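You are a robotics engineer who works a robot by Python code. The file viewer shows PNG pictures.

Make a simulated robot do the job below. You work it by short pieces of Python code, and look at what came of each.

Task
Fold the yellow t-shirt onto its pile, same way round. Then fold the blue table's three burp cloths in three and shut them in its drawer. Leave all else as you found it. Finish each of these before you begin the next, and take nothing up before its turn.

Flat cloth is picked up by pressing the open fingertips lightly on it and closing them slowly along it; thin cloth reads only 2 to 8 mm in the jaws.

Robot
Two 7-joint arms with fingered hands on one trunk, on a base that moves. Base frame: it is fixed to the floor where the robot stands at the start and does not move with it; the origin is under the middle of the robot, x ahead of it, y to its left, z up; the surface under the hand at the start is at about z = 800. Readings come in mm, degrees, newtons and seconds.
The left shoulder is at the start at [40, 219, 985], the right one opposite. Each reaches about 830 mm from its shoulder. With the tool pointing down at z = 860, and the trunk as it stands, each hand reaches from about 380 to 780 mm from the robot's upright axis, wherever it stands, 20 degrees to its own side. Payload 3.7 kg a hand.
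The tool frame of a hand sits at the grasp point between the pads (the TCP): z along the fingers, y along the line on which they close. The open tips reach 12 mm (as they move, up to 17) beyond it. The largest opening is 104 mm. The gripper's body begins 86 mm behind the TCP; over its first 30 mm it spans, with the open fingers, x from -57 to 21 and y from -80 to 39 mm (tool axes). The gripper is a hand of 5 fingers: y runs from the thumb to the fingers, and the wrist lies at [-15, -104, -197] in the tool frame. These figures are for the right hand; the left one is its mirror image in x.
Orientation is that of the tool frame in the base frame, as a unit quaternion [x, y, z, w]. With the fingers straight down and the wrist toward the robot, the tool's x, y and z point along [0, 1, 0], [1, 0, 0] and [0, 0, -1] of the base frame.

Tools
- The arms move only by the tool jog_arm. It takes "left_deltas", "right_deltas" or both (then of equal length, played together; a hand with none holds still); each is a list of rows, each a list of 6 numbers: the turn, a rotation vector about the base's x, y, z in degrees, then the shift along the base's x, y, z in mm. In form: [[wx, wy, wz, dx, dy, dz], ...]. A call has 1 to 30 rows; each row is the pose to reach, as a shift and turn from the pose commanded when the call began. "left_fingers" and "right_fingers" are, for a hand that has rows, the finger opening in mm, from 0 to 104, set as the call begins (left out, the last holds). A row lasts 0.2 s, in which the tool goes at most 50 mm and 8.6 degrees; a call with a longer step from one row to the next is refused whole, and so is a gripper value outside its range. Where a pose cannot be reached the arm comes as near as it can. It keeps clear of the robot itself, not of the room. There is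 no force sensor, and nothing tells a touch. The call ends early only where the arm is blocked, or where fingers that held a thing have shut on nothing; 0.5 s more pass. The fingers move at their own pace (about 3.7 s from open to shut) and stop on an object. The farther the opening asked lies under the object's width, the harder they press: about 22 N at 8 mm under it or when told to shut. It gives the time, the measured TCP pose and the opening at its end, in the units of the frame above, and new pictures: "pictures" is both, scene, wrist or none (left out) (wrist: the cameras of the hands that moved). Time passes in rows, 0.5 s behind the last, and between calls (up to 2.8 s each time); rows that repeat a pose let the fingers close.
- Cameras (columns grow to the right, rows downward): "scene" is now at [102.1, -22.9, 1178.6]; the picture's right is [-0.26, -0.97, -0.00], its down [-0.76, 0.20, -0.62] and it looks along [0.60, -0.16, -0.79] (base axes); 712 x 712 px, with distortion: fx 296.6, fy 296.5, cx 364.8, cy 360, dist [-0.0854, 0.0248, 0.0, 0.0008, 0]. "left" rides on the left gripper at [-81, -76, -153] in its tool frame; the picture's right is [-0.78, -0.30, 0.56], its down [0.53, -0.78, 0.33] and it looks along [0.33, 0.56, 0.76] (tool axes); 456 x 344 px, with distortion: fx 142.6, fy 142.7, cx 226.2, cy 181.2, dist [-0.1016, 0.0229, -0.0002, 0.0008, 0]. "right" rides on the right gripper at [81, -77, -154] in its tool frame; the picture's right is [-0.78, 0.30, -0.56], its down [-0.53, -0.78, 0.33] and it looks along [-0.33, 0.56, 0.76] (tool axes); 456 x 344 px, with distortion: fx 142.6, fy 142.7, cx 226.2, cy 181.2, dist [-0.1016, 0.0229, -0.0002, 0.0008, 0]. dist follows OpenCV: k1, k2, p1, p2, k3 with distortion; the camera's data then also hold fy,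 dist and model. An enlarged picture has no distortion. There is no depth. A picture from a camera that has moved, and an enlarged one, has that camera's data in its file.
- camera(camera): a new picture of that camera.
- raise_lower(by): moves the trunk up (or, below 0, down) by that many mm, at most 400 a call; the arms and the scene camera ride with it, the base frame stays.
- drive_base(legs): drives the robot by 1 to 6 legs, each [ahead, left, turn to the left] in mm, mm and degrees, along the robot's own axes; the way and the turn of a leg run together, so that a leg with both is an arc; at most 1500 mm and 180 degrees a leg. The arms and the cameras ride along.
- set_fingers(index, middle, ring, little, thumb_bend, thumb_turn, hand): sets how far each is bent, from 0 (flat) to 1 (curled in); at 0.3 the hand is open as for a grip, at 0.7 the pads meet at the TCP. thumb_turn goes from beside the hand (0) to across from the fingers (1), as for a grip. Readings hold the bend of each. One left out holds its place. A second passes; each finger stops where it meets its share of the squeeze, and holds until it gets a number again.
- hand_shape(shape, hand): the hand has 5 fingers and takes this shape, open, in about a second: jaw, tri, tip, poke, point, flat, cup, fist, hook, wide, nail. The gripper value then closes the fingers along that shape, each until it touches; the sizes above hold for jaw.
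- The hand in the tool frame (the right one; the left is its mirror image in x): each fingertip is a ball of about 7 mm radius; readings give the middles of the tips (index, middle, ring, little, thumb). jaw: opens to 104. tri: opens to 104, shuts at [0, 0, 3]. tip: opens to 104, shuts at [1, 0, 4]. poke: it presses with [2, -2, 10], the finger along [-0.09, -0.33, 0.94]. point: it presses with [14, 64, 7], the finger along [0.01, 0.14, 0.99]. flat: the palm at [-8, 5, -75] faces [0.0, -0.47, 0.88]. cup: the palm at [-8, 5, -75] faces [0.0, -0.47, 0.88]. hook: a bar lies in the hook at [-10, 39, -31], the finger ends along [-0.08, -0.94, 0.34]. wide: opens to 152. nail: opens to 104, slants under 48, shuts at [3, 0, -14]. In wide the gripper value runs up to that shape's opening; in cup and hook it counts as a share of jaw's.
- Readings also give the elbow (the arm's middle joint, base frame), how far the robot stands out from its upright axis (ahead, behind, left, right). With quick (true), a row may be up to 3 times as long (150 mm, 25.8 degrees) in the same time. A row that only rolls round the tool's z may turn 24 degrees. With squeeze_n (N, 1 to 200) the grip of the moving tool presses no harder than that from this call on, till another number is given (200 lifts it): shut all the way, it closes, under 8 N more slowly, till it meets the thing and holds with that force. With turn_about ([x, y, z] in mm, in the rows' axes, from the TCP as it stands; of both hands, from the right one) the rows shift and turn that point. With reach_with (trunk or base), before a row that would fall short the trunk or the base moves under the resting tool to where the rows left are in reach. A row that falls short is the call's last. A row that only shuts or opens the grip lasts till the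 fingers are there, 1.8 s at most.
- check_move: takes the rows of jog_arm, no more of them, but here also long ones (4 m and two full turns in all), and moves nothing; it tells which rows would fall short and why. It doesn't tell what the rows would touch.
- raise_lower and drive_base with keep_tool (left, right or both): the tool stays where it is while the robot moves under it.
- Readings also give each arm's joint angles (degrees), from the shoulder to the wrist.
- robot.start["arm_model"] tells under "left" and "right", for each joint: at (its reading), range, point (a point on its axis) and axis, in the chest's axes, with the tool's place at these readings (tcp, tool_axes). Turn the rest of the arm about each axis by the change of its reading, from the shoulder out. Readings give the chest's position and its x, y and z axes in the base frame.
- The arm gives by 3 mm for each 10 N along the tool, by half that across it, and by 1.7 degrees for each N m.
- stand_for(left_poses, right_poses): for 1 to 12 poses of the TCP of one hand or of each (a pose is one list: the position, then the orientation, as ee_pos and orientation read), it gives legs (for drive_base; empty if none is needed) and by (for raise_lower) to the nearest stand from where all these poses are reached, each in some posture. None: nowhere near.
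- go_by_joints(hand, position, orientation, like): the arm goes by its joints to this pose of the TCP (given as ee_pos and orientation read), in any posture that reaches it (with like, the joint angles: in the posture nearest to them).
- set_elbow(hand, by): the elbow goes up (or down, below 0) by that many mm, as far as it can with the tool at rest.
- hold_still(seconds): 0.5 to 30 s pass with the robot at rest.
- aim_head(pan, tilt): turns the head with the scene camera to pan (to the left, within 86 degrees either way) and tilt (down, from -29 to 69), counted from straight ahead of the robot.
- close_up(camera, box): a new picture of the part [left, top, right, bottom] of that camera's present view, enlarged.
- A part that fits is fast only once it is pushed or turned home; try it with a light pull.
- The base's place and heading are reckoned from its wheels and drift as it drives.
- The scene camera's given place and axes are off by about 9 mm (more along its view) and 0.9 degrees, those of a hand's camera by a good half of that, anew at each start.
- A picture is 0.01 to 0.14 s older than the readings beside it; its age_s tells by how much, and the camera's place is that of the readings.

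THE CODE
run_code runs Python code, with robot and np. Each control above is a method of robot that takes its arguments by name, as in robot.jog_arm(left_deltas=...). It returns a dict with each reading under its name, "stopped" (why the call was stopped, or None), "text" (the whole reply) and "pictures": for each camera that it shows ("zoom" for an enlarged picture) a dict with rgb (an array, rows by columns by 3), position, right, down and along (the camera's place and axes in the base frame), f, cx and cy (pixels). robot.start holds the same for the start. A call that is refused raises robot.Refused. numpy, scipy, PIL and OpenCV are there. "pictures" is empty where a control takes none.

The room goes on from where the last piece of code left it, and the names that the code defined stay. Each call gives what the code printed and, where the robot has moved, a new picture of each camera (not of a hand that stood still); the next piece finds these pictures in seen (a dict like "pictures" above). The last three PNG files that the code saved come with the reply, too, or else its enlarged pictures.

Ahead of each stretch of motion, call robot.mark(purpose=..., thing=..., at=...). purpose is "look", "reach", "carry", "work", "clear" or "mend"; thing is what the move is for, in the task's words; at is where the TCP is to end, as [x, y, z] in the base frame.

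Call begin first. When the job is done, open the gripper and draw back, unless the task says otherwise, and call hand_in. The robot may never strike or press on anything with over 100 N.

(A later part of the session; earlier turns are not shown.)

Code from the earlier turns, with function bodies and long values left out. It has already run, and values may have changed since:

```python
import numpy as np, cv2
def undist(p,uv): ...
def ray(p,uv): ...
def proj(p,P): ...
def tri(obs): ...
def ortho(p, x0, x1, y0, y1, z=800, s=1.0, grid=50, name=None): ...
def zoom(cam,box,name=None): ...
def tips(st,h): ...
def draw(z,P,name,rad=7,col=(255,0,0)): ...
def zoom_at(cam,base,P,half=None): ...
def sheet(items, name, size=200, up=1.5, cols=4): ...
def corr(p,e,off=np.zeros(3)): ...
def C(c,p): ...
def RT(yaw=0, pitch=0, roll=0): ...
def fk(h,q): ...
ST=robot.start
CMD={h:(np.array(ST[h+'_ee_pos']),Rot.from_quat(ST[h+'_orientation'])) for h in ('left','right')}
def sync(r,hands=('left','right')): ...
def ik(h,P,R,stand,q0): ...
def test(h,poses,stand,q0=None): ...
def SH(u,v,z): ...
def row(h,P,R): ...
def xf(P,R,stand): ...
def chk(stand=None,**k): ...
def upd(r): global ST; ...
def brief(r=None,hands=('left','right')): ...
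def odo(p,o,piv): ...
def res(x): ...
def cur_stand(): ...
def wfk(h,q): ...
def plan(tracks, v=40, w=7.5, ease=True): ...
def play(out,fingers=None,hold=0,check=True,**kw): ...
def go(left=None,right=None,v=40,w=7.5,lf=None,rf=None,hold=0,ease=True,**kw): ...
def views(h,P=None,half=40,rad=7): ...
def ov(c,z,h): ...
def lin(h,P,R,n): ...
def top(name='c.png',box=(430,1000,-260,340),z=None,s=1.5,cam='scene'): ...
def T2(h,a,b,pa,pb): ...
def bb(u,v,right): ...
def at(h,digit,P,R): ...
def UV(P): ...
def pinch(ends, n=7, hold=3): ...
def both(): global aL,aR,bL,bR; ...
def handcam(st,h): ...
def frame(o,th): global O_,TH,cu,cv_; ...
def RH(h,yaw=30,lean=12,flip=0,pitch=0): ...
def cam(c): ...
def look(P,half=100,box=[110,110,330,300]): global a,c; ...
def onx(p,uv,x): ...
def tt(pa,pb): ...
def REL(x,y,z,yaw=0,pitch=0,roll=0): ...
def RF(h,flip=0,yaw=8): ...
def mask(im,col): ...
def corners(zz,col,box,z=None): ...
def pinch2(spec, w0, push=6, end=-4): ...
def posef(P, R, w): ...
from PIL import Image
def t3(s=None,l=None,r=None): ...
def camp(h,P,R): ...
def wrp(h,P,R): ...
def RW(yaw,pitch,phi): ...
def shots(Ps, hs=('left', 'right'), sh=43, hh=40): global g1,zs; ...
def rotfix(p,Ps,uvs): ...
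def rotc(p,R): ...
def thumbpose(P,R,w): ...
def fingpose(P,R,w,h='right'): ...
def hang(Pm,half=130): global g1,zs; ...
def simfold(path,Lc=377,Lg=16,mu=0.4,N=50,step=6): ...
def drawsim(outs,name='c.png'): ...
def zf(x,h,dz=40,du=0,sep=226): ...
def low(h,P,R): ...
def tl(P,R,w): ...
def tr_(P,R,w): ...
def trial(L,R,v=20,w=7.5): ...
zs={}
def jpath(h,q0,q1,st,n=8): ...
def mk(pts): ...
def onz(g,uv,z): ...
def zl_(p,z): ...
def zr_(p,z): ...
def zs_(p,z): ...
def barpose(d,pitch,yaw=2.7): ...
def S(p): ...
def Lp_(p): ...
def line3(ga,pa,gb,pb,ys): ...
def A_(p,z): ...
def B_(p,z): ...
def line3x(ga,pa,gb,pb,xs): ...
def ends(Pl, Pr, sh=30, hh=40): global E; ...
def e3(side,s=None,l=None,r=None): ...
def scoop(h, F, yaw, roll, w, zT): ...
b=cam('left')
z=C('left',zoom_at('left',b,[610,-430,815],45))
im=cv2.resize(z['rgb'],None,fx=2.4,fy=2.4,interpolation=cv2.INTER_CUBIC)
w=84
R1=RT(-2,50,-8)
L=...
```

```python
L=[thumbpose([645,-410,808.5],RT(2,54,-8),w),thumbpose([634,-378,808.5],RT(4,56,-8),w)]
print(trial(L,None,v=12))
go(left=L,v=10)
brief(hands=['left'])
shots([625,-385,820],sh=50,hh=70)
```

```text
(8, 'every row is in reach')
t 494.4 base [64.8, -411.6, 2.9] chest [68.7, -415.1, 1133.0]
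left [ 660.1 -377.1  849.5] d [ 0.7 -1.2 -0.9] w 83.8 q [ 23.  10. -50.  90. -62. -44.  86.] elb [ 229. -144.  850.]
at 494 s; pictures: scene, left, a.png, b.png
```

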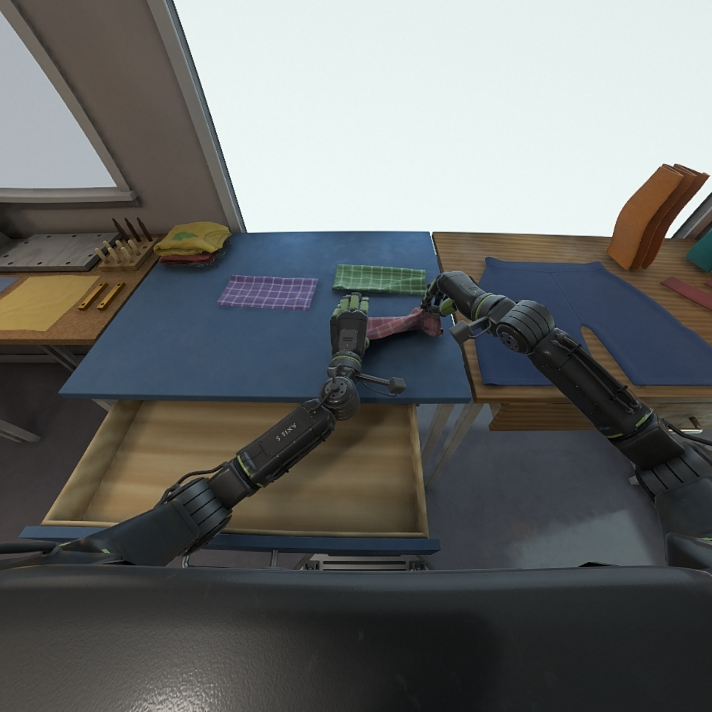

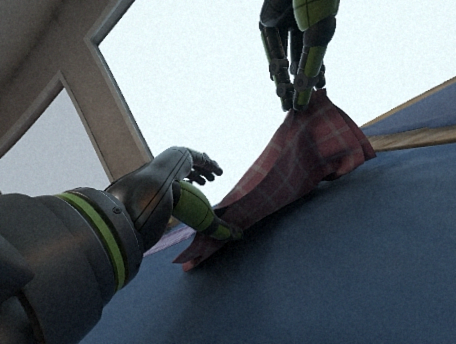

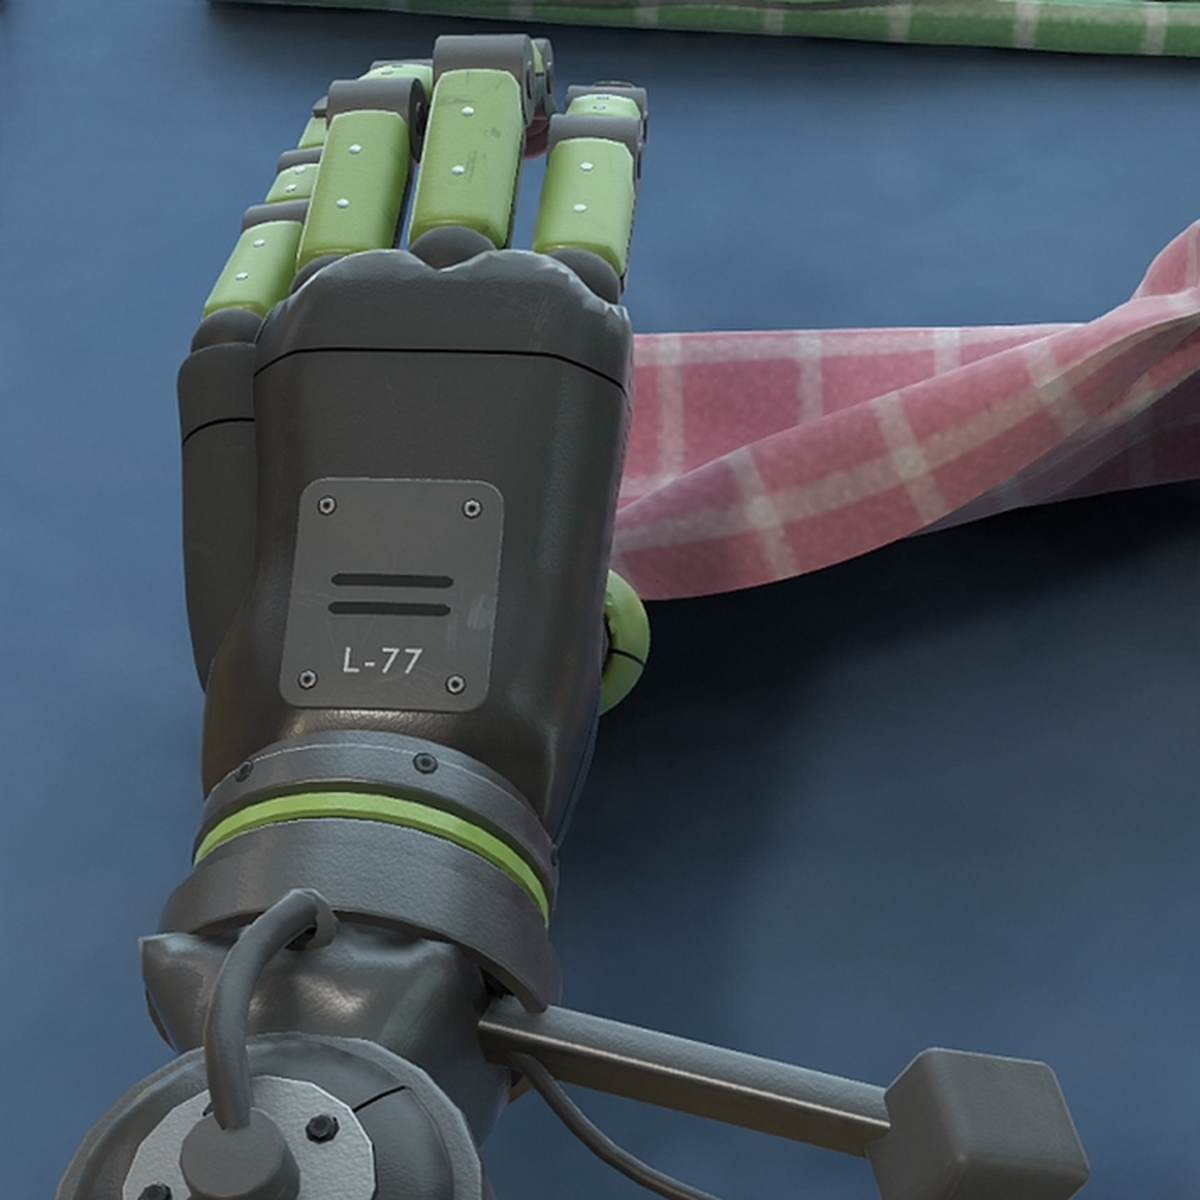

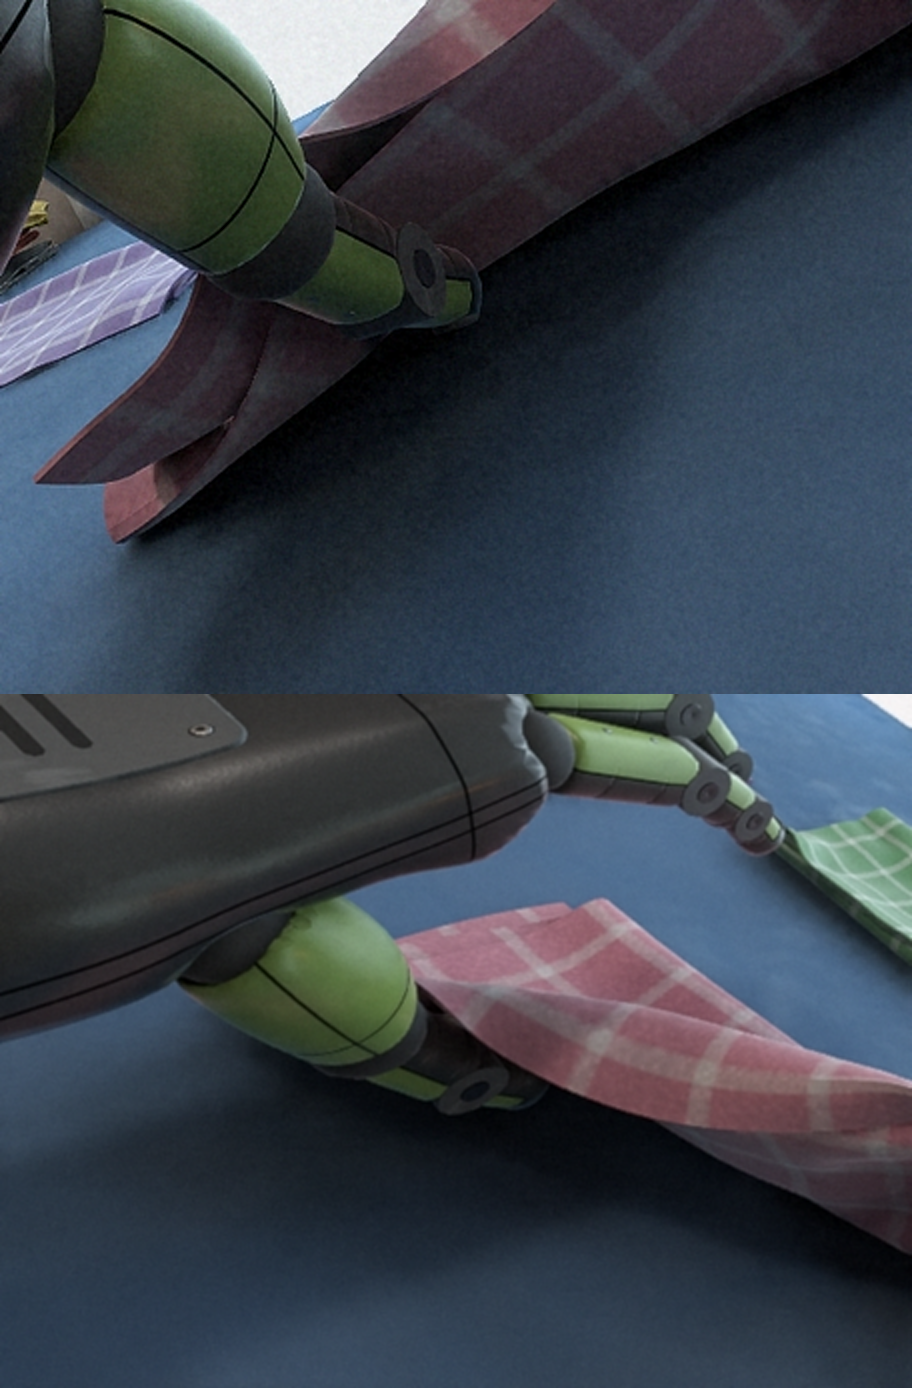

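```python
print(zl_((120,543),802))
go(left=[thumbpose([624,-358,809.5],RT(4,55,-8),w)],v=8,ease=False)
rows=[]
for k in range(1,18):
    wk=max(84-5.2*max(k-0.3,0),3); t=k/17
    rows.append(thumbpose([624-2*t,-358,810+8*t],RT(4-4*t,55-10*t,-8),wk))
ends([625,-358,820],[650,-520,890],hh=55)
```

```text
[ 600.5 -316.3  802. ]
at 495 s; pictures: scene, left, a.png, b.png
```

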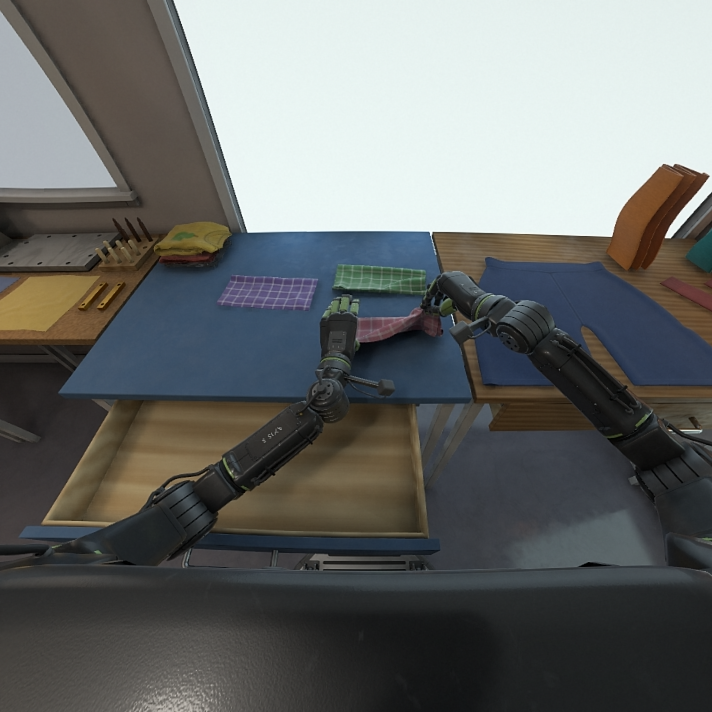

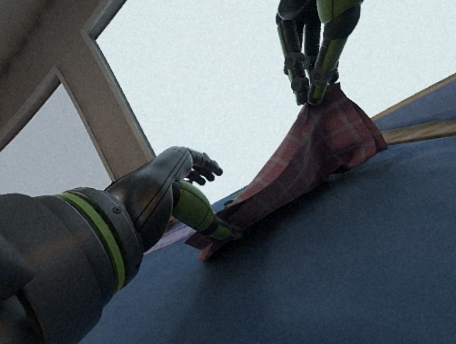

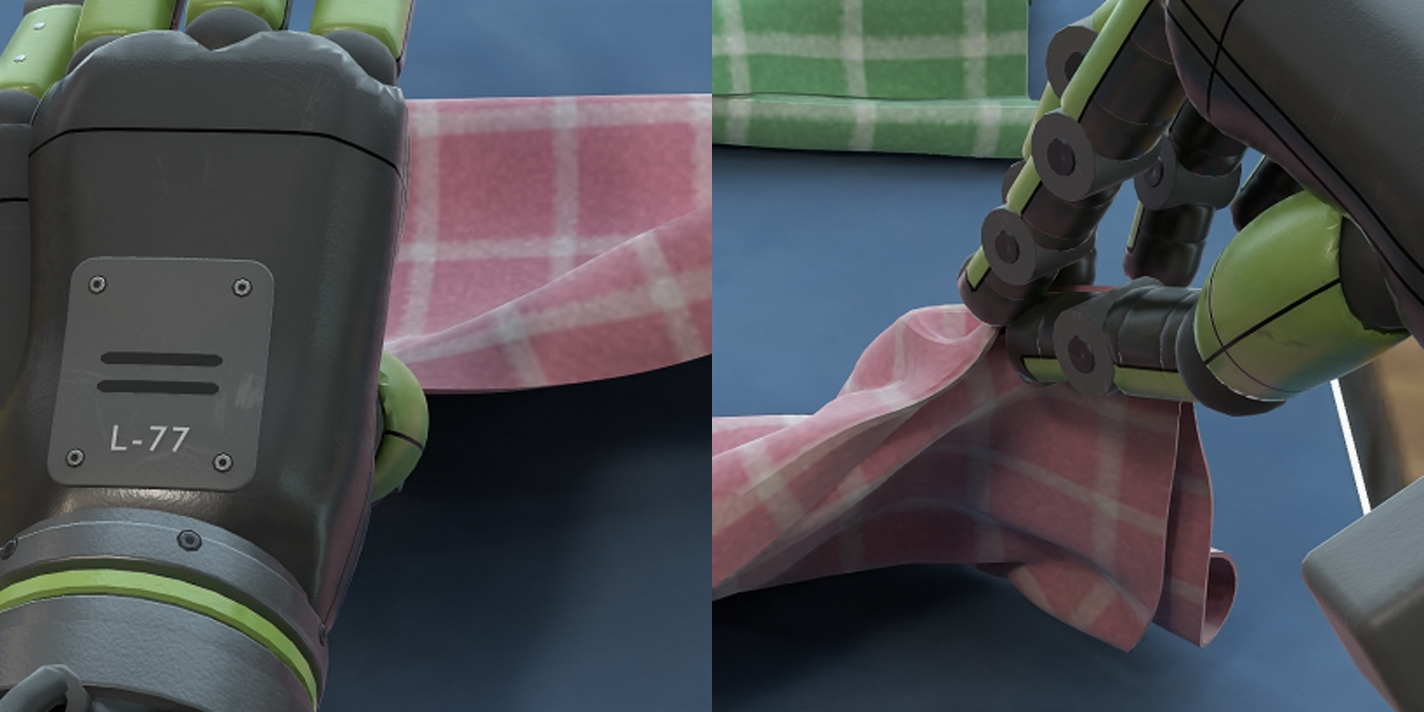

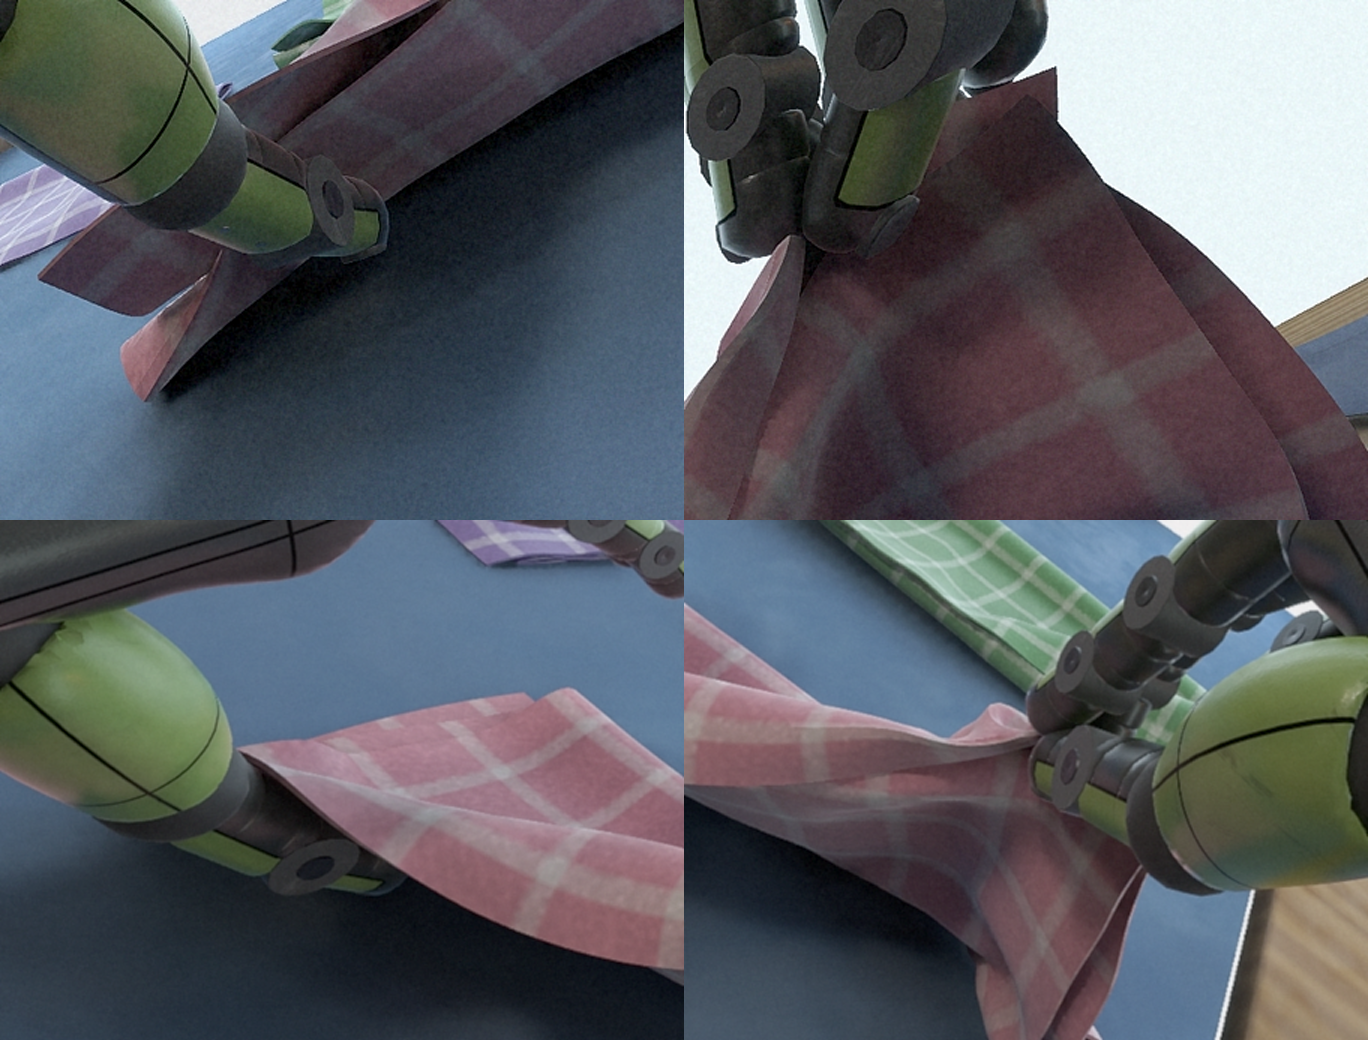

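```python
play({'left':rows},{'left':0},hold=3)
brief(hands=['left']); print(ST['left_fingertips'])
robot.mark(purpose='carry',thing='pink burp cloth',at=[358,-205,715])
L=[([630,-350,850],RT(-3,40,-7)),([636,-322,900],RT(-7,30,-5))]
Rr=[([650,-524,914],RT(19,32,9)),([648,-524,918],RT(13,28,5))]
print(trial(L,Rr,v=14))
go(left=L,right=Rr,v=[10,15])
brief()
shots([655,-420,860],sh=72,hh=90)
```

```text
t 499.5 base [64.8, -411.6, 2.9] chest [68.4, -414.8, 1133.3]
left [ 626.7 -358.4  825.3] d [ 0.3 -0.7 -0.3] w 0.0 q [ 22.  18. -51. 100. -40. -46.  74.] elb [ 217. -102.  855.]
[[-7.6, 4.4, 4.6], [10.1, 2.3, 3.8], [27.7, -0.2, 1.3], [41.2, 1.8, -12.1], [-0.8, -8.7, 4.0]]
(7, 'every row is in reach')
t 501.5 base [64.8, -411.6, 2.9] chest [69.0, -414.2, 1134.0]
left [ 636.4 -322.7  899.5] d [ 0.4 -0.7 -0.5] w 0.0 q [ 40.  28. -50. 110.   4. -62.  53.] elb [283. -47. 924.]
right [ 649.4 -523.2  917. ] d [ 1.4  0.8 -1. ] w 0.0 q [ 36.  36. -38. 113.  18. -59.  41.] elb [ 295. -800.  932.]
at 502 s; pictures: scene, right, left, a.png, b.png
```

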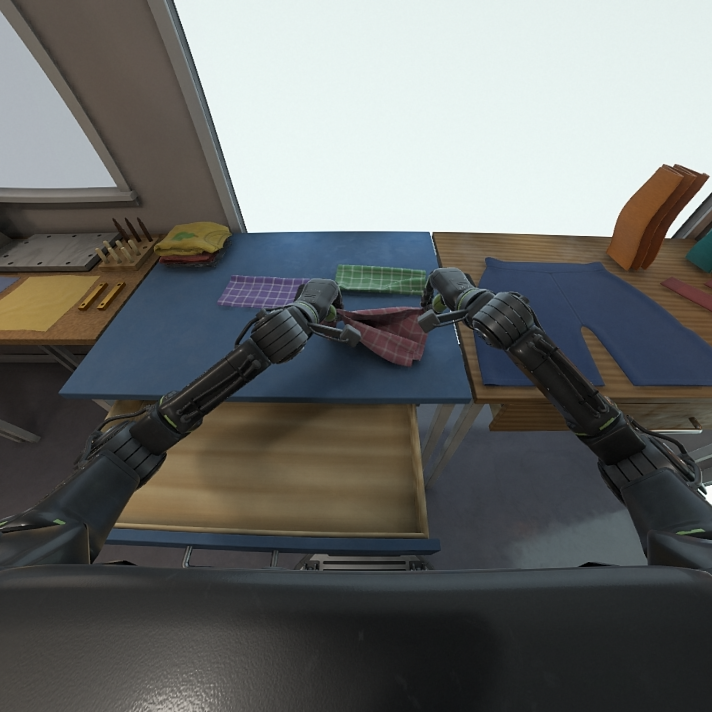

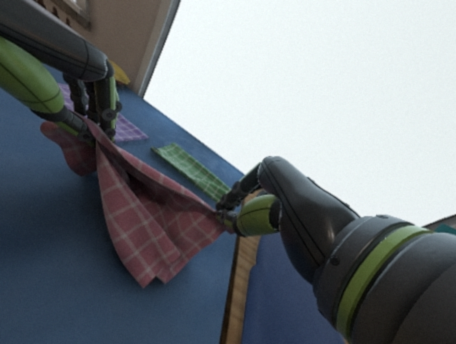

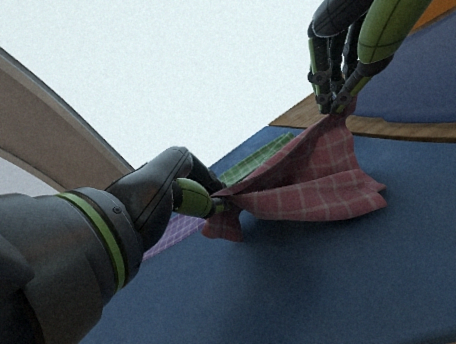

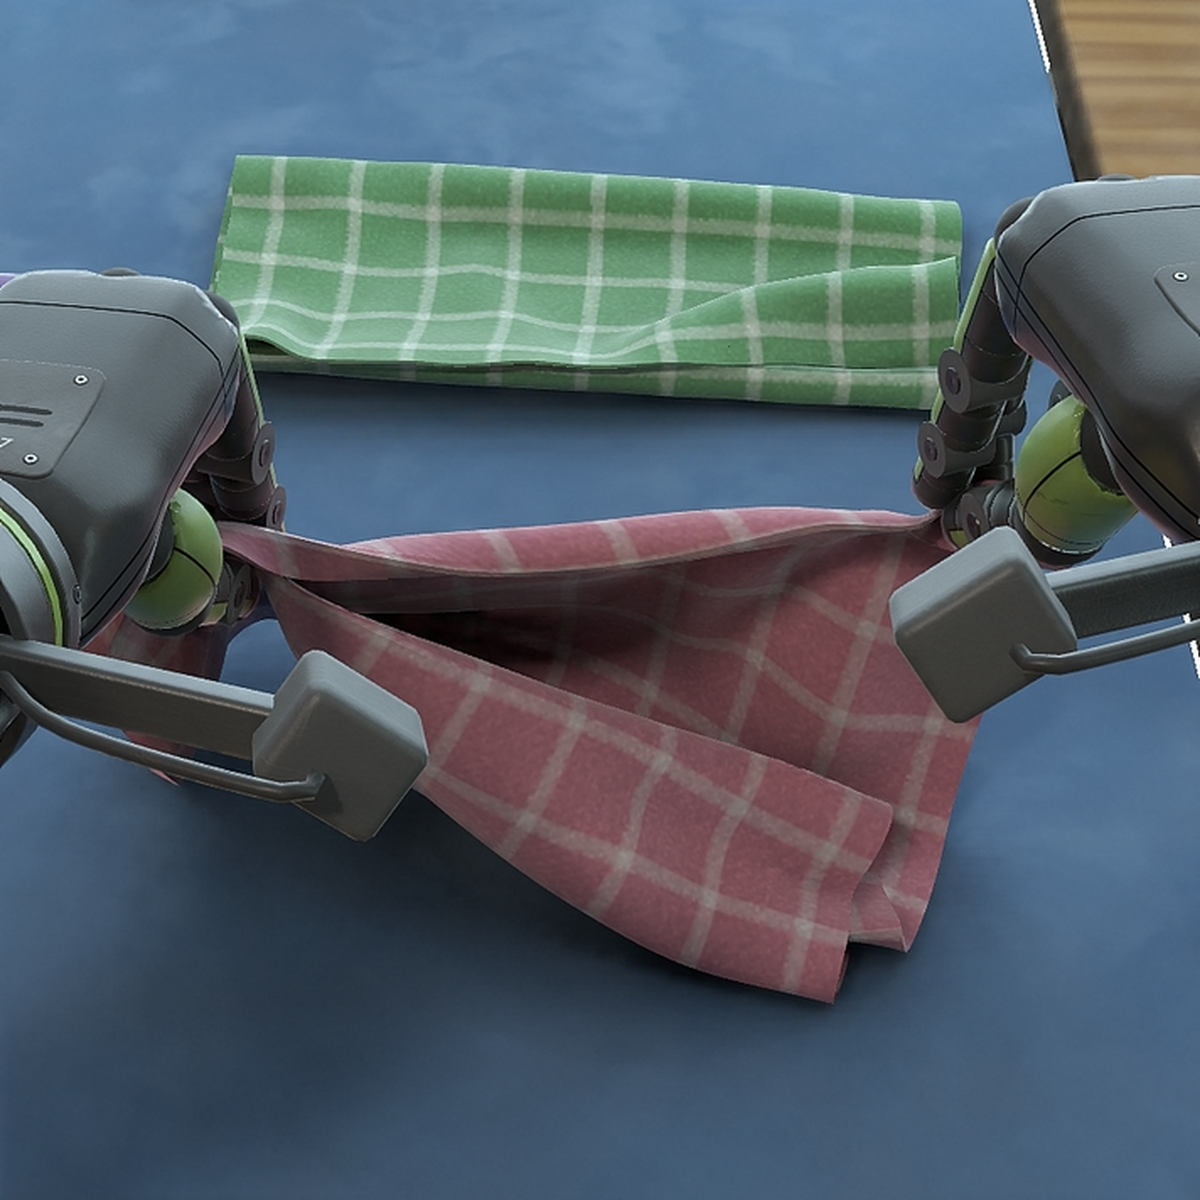

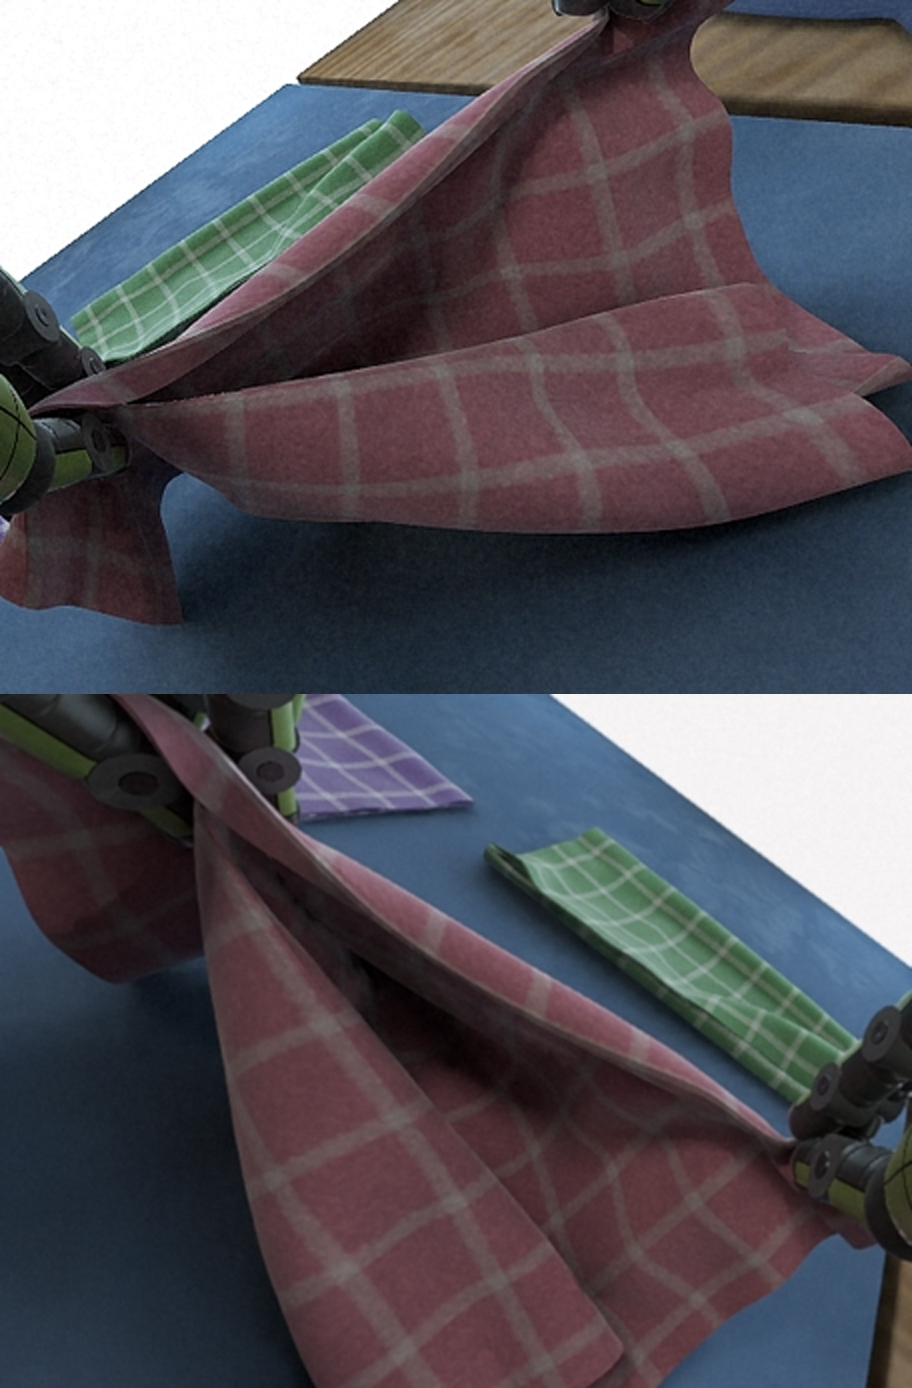

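```python
shots([620,-450,850],sh=72,hh=120)
```

```text
at 502 s; pictures: a.png, b.png
```

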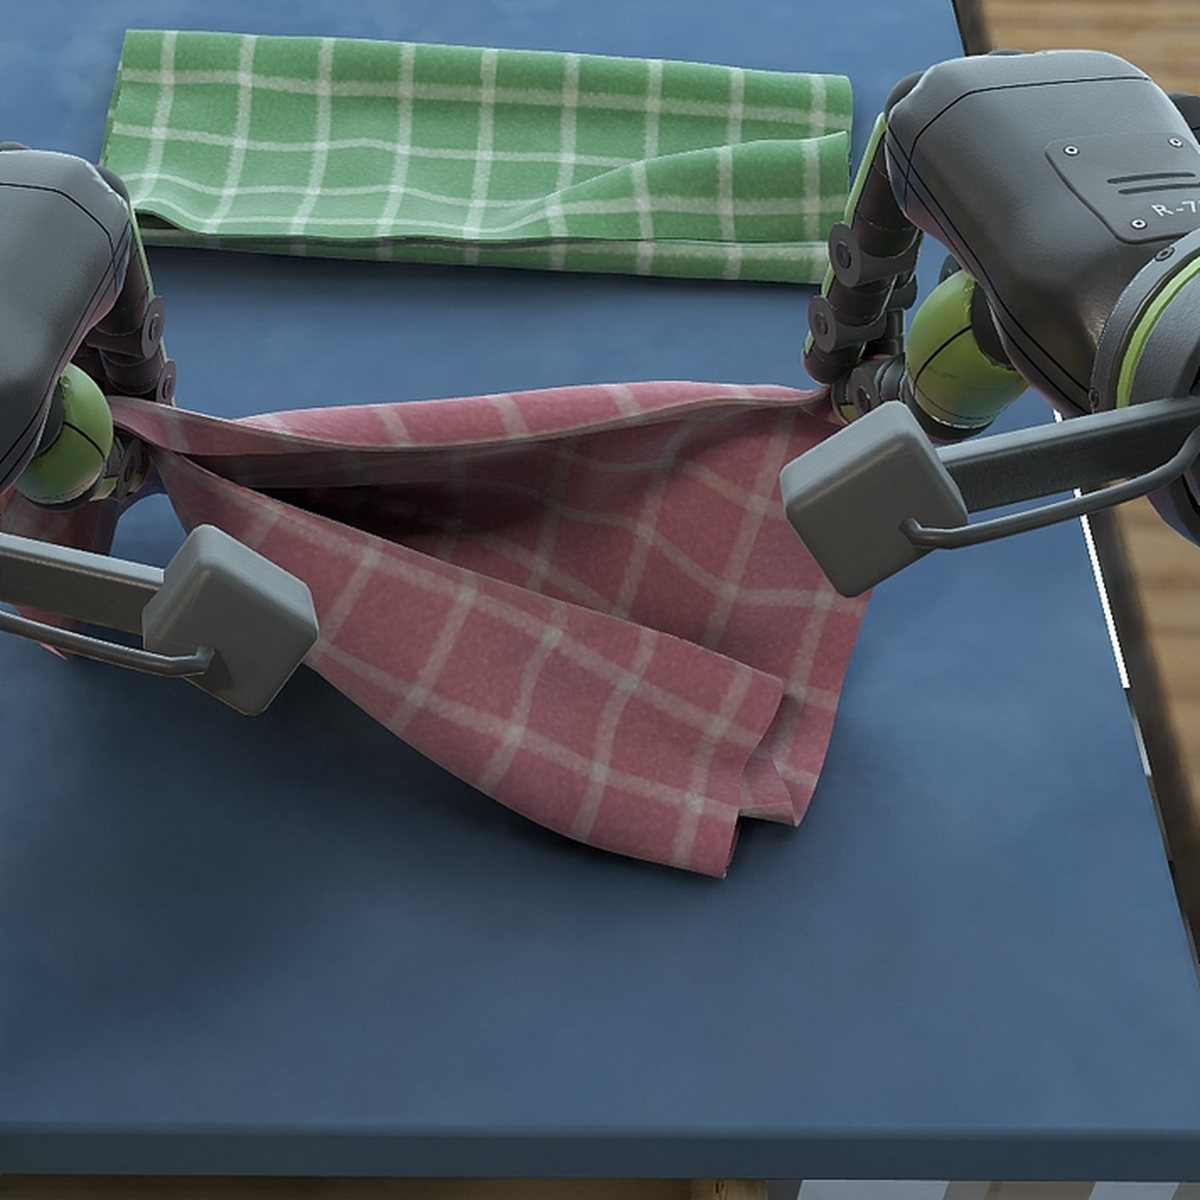

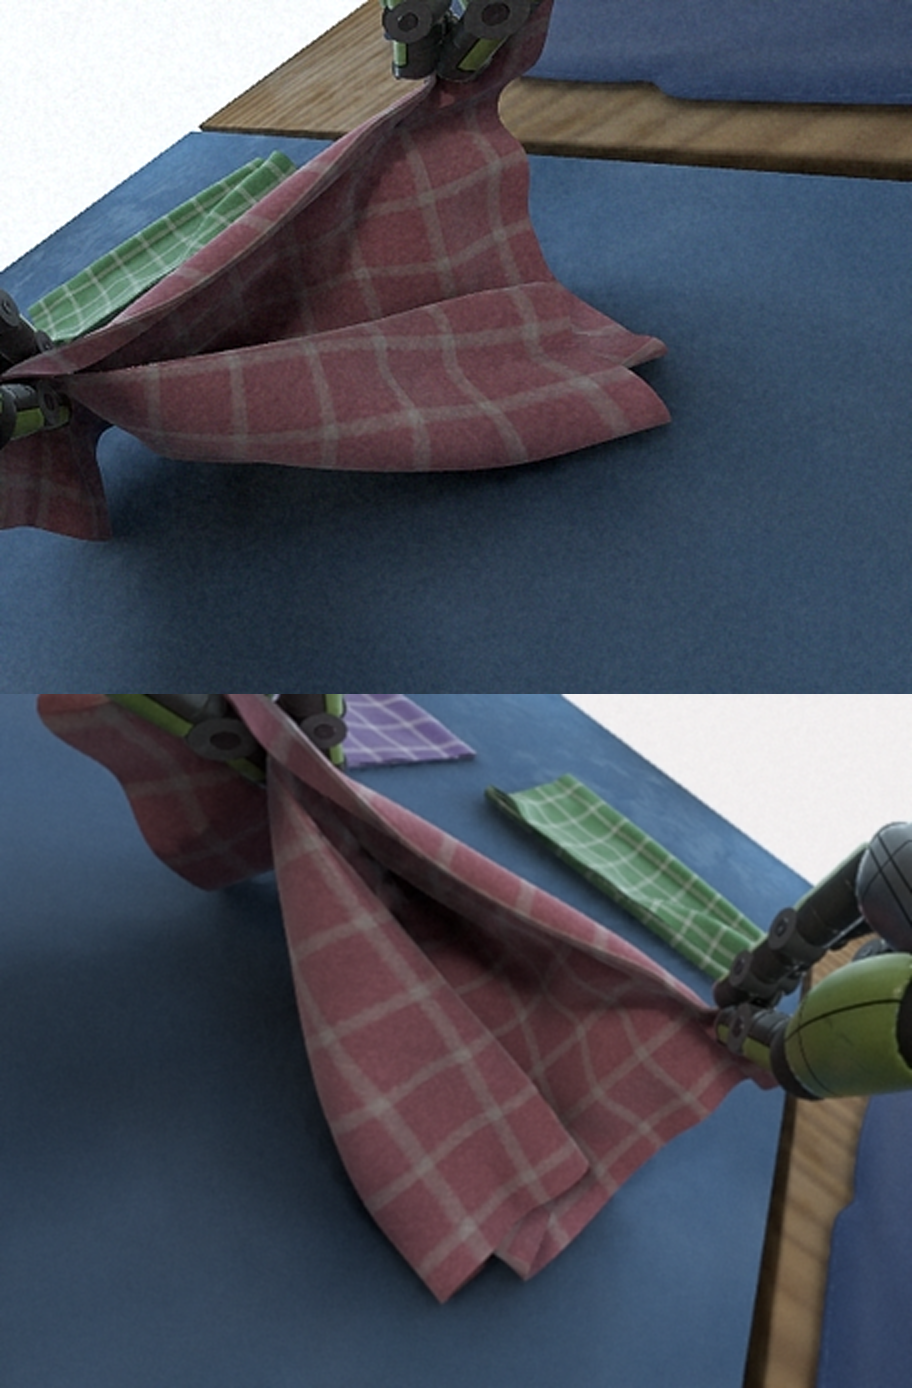

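```python
print('fold corner',t3(s=(783,681),l=(553,283),r=(588,1163)))
print('bottom bend',t3(s=(725,878),l=(671,422),r=(444,1303)))
print('far fold?',t3(s=(797,826),l=(664,355),r=(526,1279)))
print('X9 1',t3(s=(722,723),l=(530,320),r=(528,1172)),'X9 2',t3(s=(693,802),l=(592,390),r=(466,1230)))
print('fold s5',t3(s=(382,541),l=(233,352)),'fold s7',t3(s=(565,603),l=(370,322),r=(478,1022)))
print('top X',t3(s=(820,600),l=(497,234)),t3(s=(733,594),l=(440,262),r=(625,1113)))
print('left bottom',t3(l=(108,540),r=(210,890)))
```

```text
fold corner (array([ 627.3, -509.7,  818.4]), [1.3, 0.4, 1.2])
bottom bend (array([ 577.2, -494.4,  791.1]), [1.3, 1.9, 2.7])
far fold? (array([ 595. , -515. ,  793.8]), [1.1, 2.4, 2.8])
X9 1 (array([ 614.2, -491.3,  816.9]), [1.7, 3.7, 2.3]) X9 2 (array([ 591.8, -484.8,  804.5]), [1.9, 0.6, 2.4])
fold s5 (array([ 620.7, -393.8,  876.2]), [1.4, 1.4]) fold s7 (array([ 625.3, -442.8,  851.1]), [2.4, 0.7, 1.8])
top X (array([ 656.7, -519.6,  824.2]), [2.1, 2.1]) (array([ 667. , -504.5,  813.9]), [8.0, 6.2, 11.1])
left bottom (array([ 653.6, -293.5,  787.7]), [3.8, 3.8])
at 502 s; pictures: none, as the robot has not moved
```

```python
robot.mark(purpose='mend',thing='pink burp cloth',at=[650,-370,1110])
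L=[([642,-332,990],RT(-7,30,0)),([650,-372,1110],RT(-10,32,14))]
Rr=[([650,-524,950],RT(15,28,14)),([652,-520,975],RT(16,28,38))]
print(trial(L,Rr,v=20)); st=cur_stand(); test('left',L,st); test('right',Rr,st)
print([round(np.linalg.norm(camp('left',*a)-camp('right',*b))) for a,b in zip(L,Rr)],[round(np.linalg.norm(np.array(a[0])-b[0])) for a,b in zip(L,Rr)])
```

```text
(12, 'every row is in reach')
left [ 642 -332  990] [ 61.  28. -60. 112.  13. -76.  58.] err 0.0 elbow [ 344.  -44. 1004.]
left [ 650 -372 1110] [ 99.  20. -84. 103.  31. -86.  69.] err 0.0 elbow [ 391.  -87. 1184.]
right [ 650 -524  950] [ 41.  43. -39. 111.  35. -51.  41.] err 0.0 elbow [ 300. -829.  965.]
right [ 652 -520  975] [ 37.  41. -26.  99.  76. -42.  13.] err 0.0 elbow [ 293. -822.  950.]
[129, 157] [196, 200]
at 502 s; pictures: scene
```

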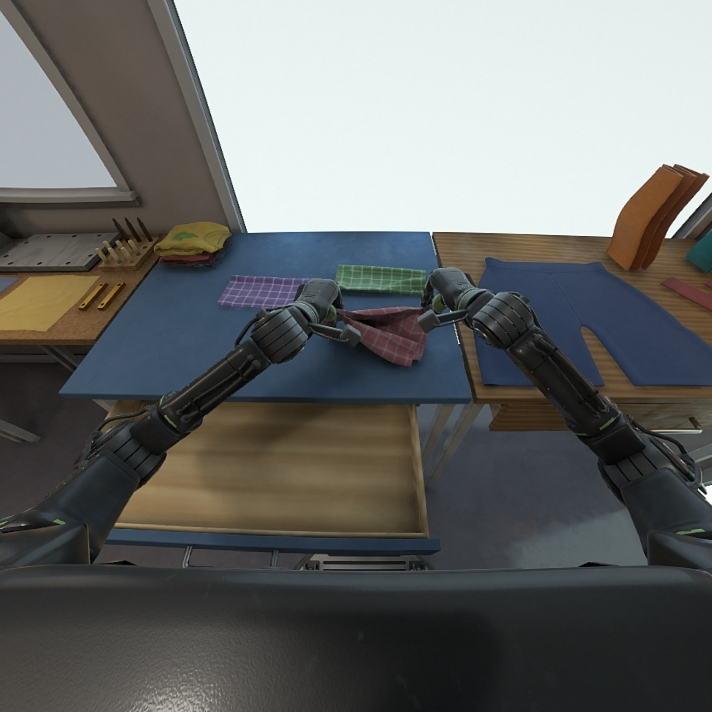

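```python
L=[([642,-332,990],RT(-7,30,0)),([648,-375,1095],RT(-10,32,12)),([650,-415,1140],RT(-12,32,20))]
Rr=[([650,-524,945],RT(15,28,14)),([652,-515,955],RT(14,26,36)),([654,-485,955],RT(10,22,54))]
print(trial(L,Rr,v=20)); st=cur_stand(); test('left',L,st); test('right',Rr,st)
print([round(np.linalg.norm(camp('left',*a)-camp('right',*b))) for a,b in zip(L,Rr)],[round(np.linalg.norm(np.array(a[0])-b[0])) for a,b in zip(L,Rr)])
go(left=L,right=Rr,v=[18,20,14],hold=3)
brief()
shots([650,-430,1000],sh=100,hh=125)
```

```text
(15, 'every row is in reach')
left [ 642 -332  990] [ 61.  28. -60. 112.  13. -76.  58.] err 0.0 elbow [ 344.  -44. 1004.]
left [ 648 -375 1095] [ 95.  20. -83. 104.  28. -85.  69.] err 0.0 elbow [ 392.  -83. 1165.]
left [ 650 -415 1140] [110.  10. -93.  95.  38. -86.  71.] err 0.0 elbow [ 390. -141. 1243.]
right [ 650 -524  945] [ 40.  43. -39. 111.  34. -50.  40.] err 0.0 elbow [ 299. -828.  963.]
right [ 652 -515  955] [ 39.  43. -33. 101.  68. -38.  23.] err 0.0 elbow [ 292. -831.  960.]
right [ 654 -485  955] [ 34.  34. -26.  93.  83. -40.  14.] err 0.0 elbow [ 295. -791.  924.]
[130, 148, 151] [197, 198, 198]
t 505.9 base [64.8, -411.6, 2.9] chest [69.6, -415.3, 1132.5]
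left [ 651.8 -416.6 1138.2] d [ 1.8 -1.6 -1.8] w 0.0 q [ 80.   2. -57.  95.   7. -99.  40.] elb [ 409. -184. 1089.]
right [ 656.6 -486.1  957.2] d [ 2.6 -1.1  2.2] w 0.0 q [ 37.  38. -31.  93.  86. -35.  15.] elb [ 298. -807.  939.]
at 508 s; pictures: scene, right, left, a.png, b.png
```

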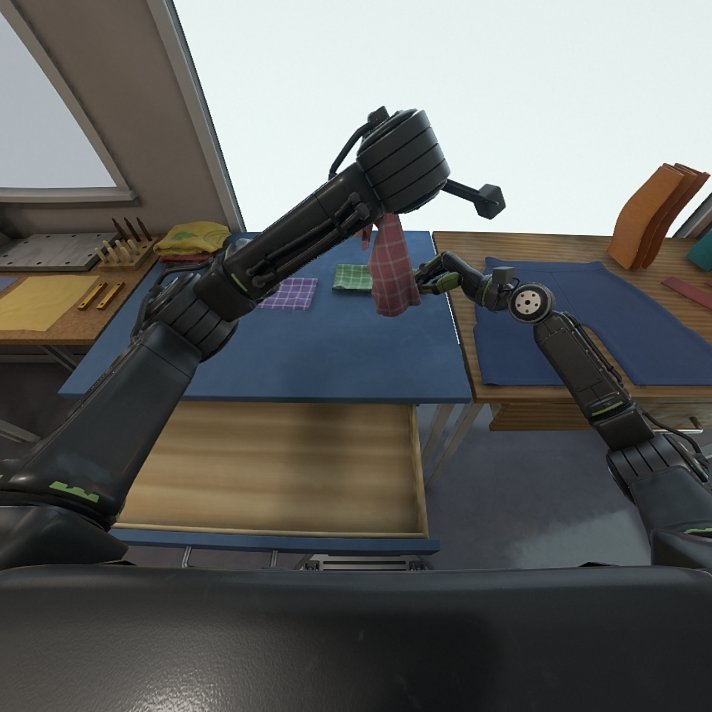

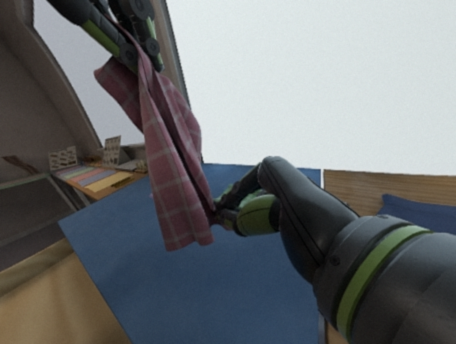

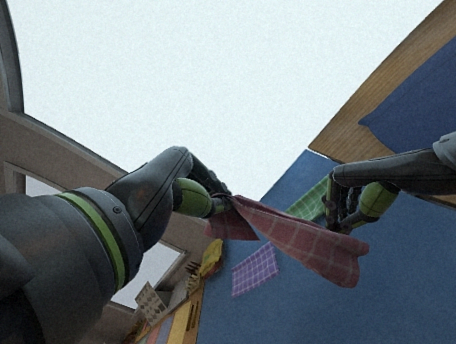

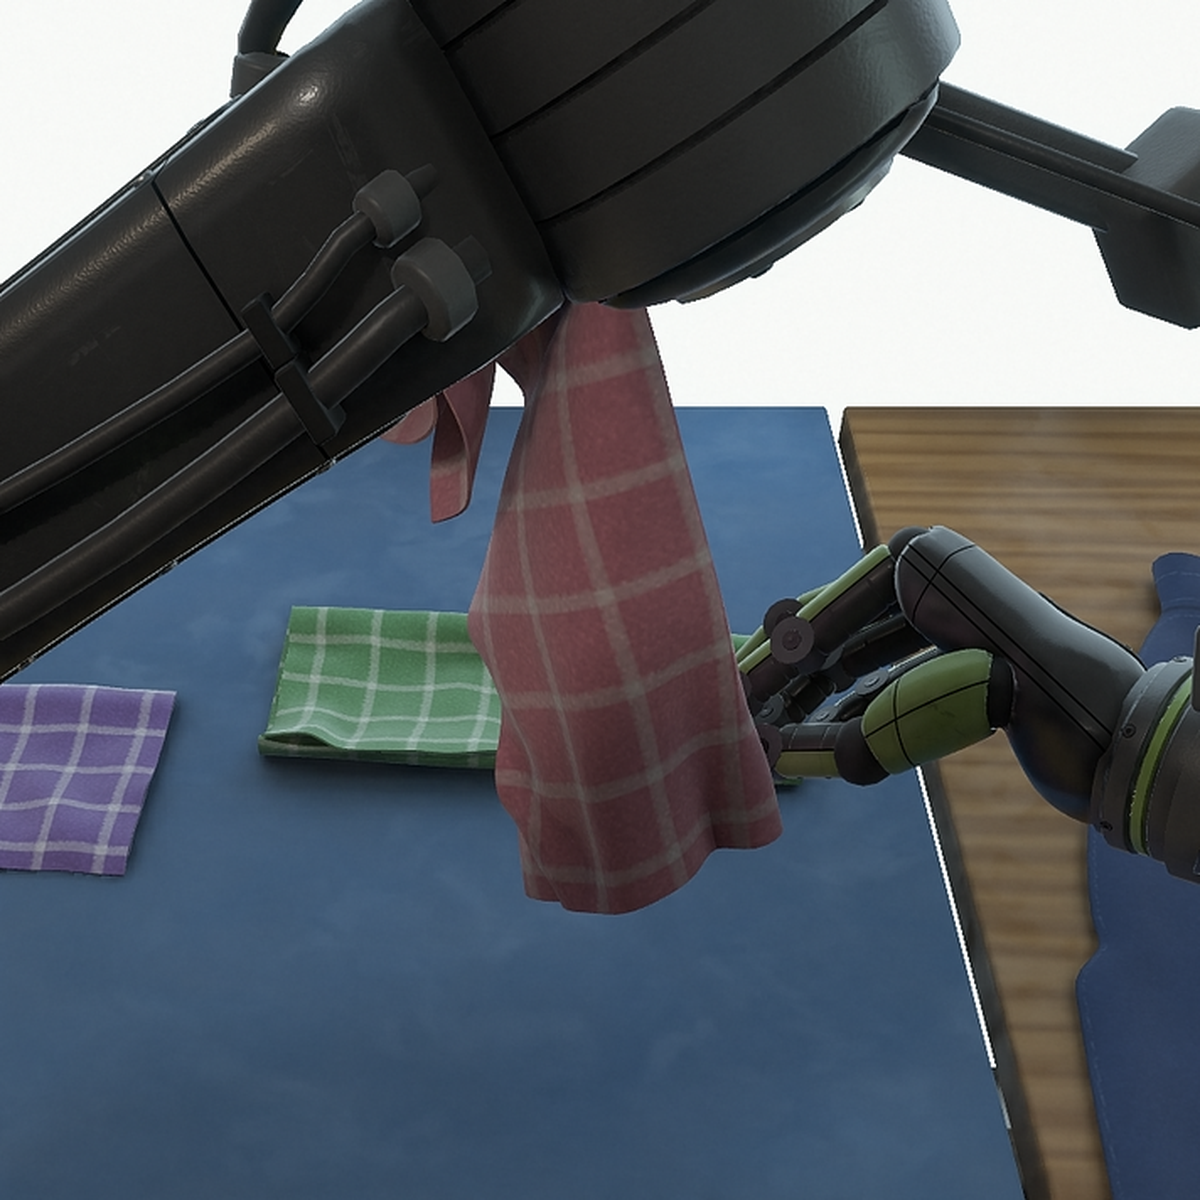

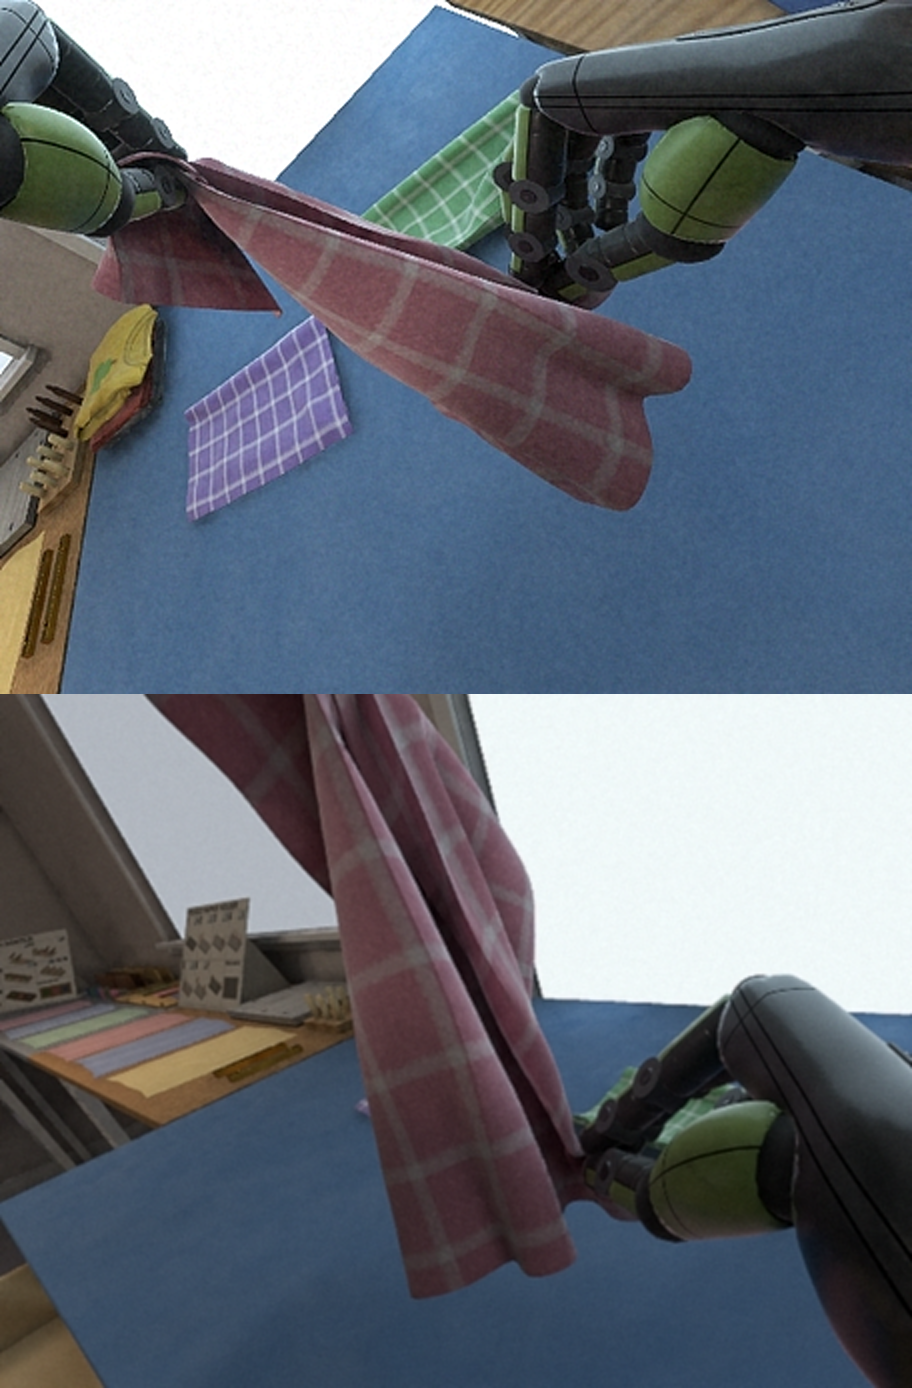

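```python
shots([635,-480,945],sh=42,hh=62)
print(tips(ST,'right').round(0))
```

```text
[[ 655. -479.  961.]
 [ 662. -485.  950.]
 [ 666. -500.  937.]
 [ 674. -519.  933.]
 [ 649. -485.  952.]]
at 508 s; pictures: a.png, b.png
```

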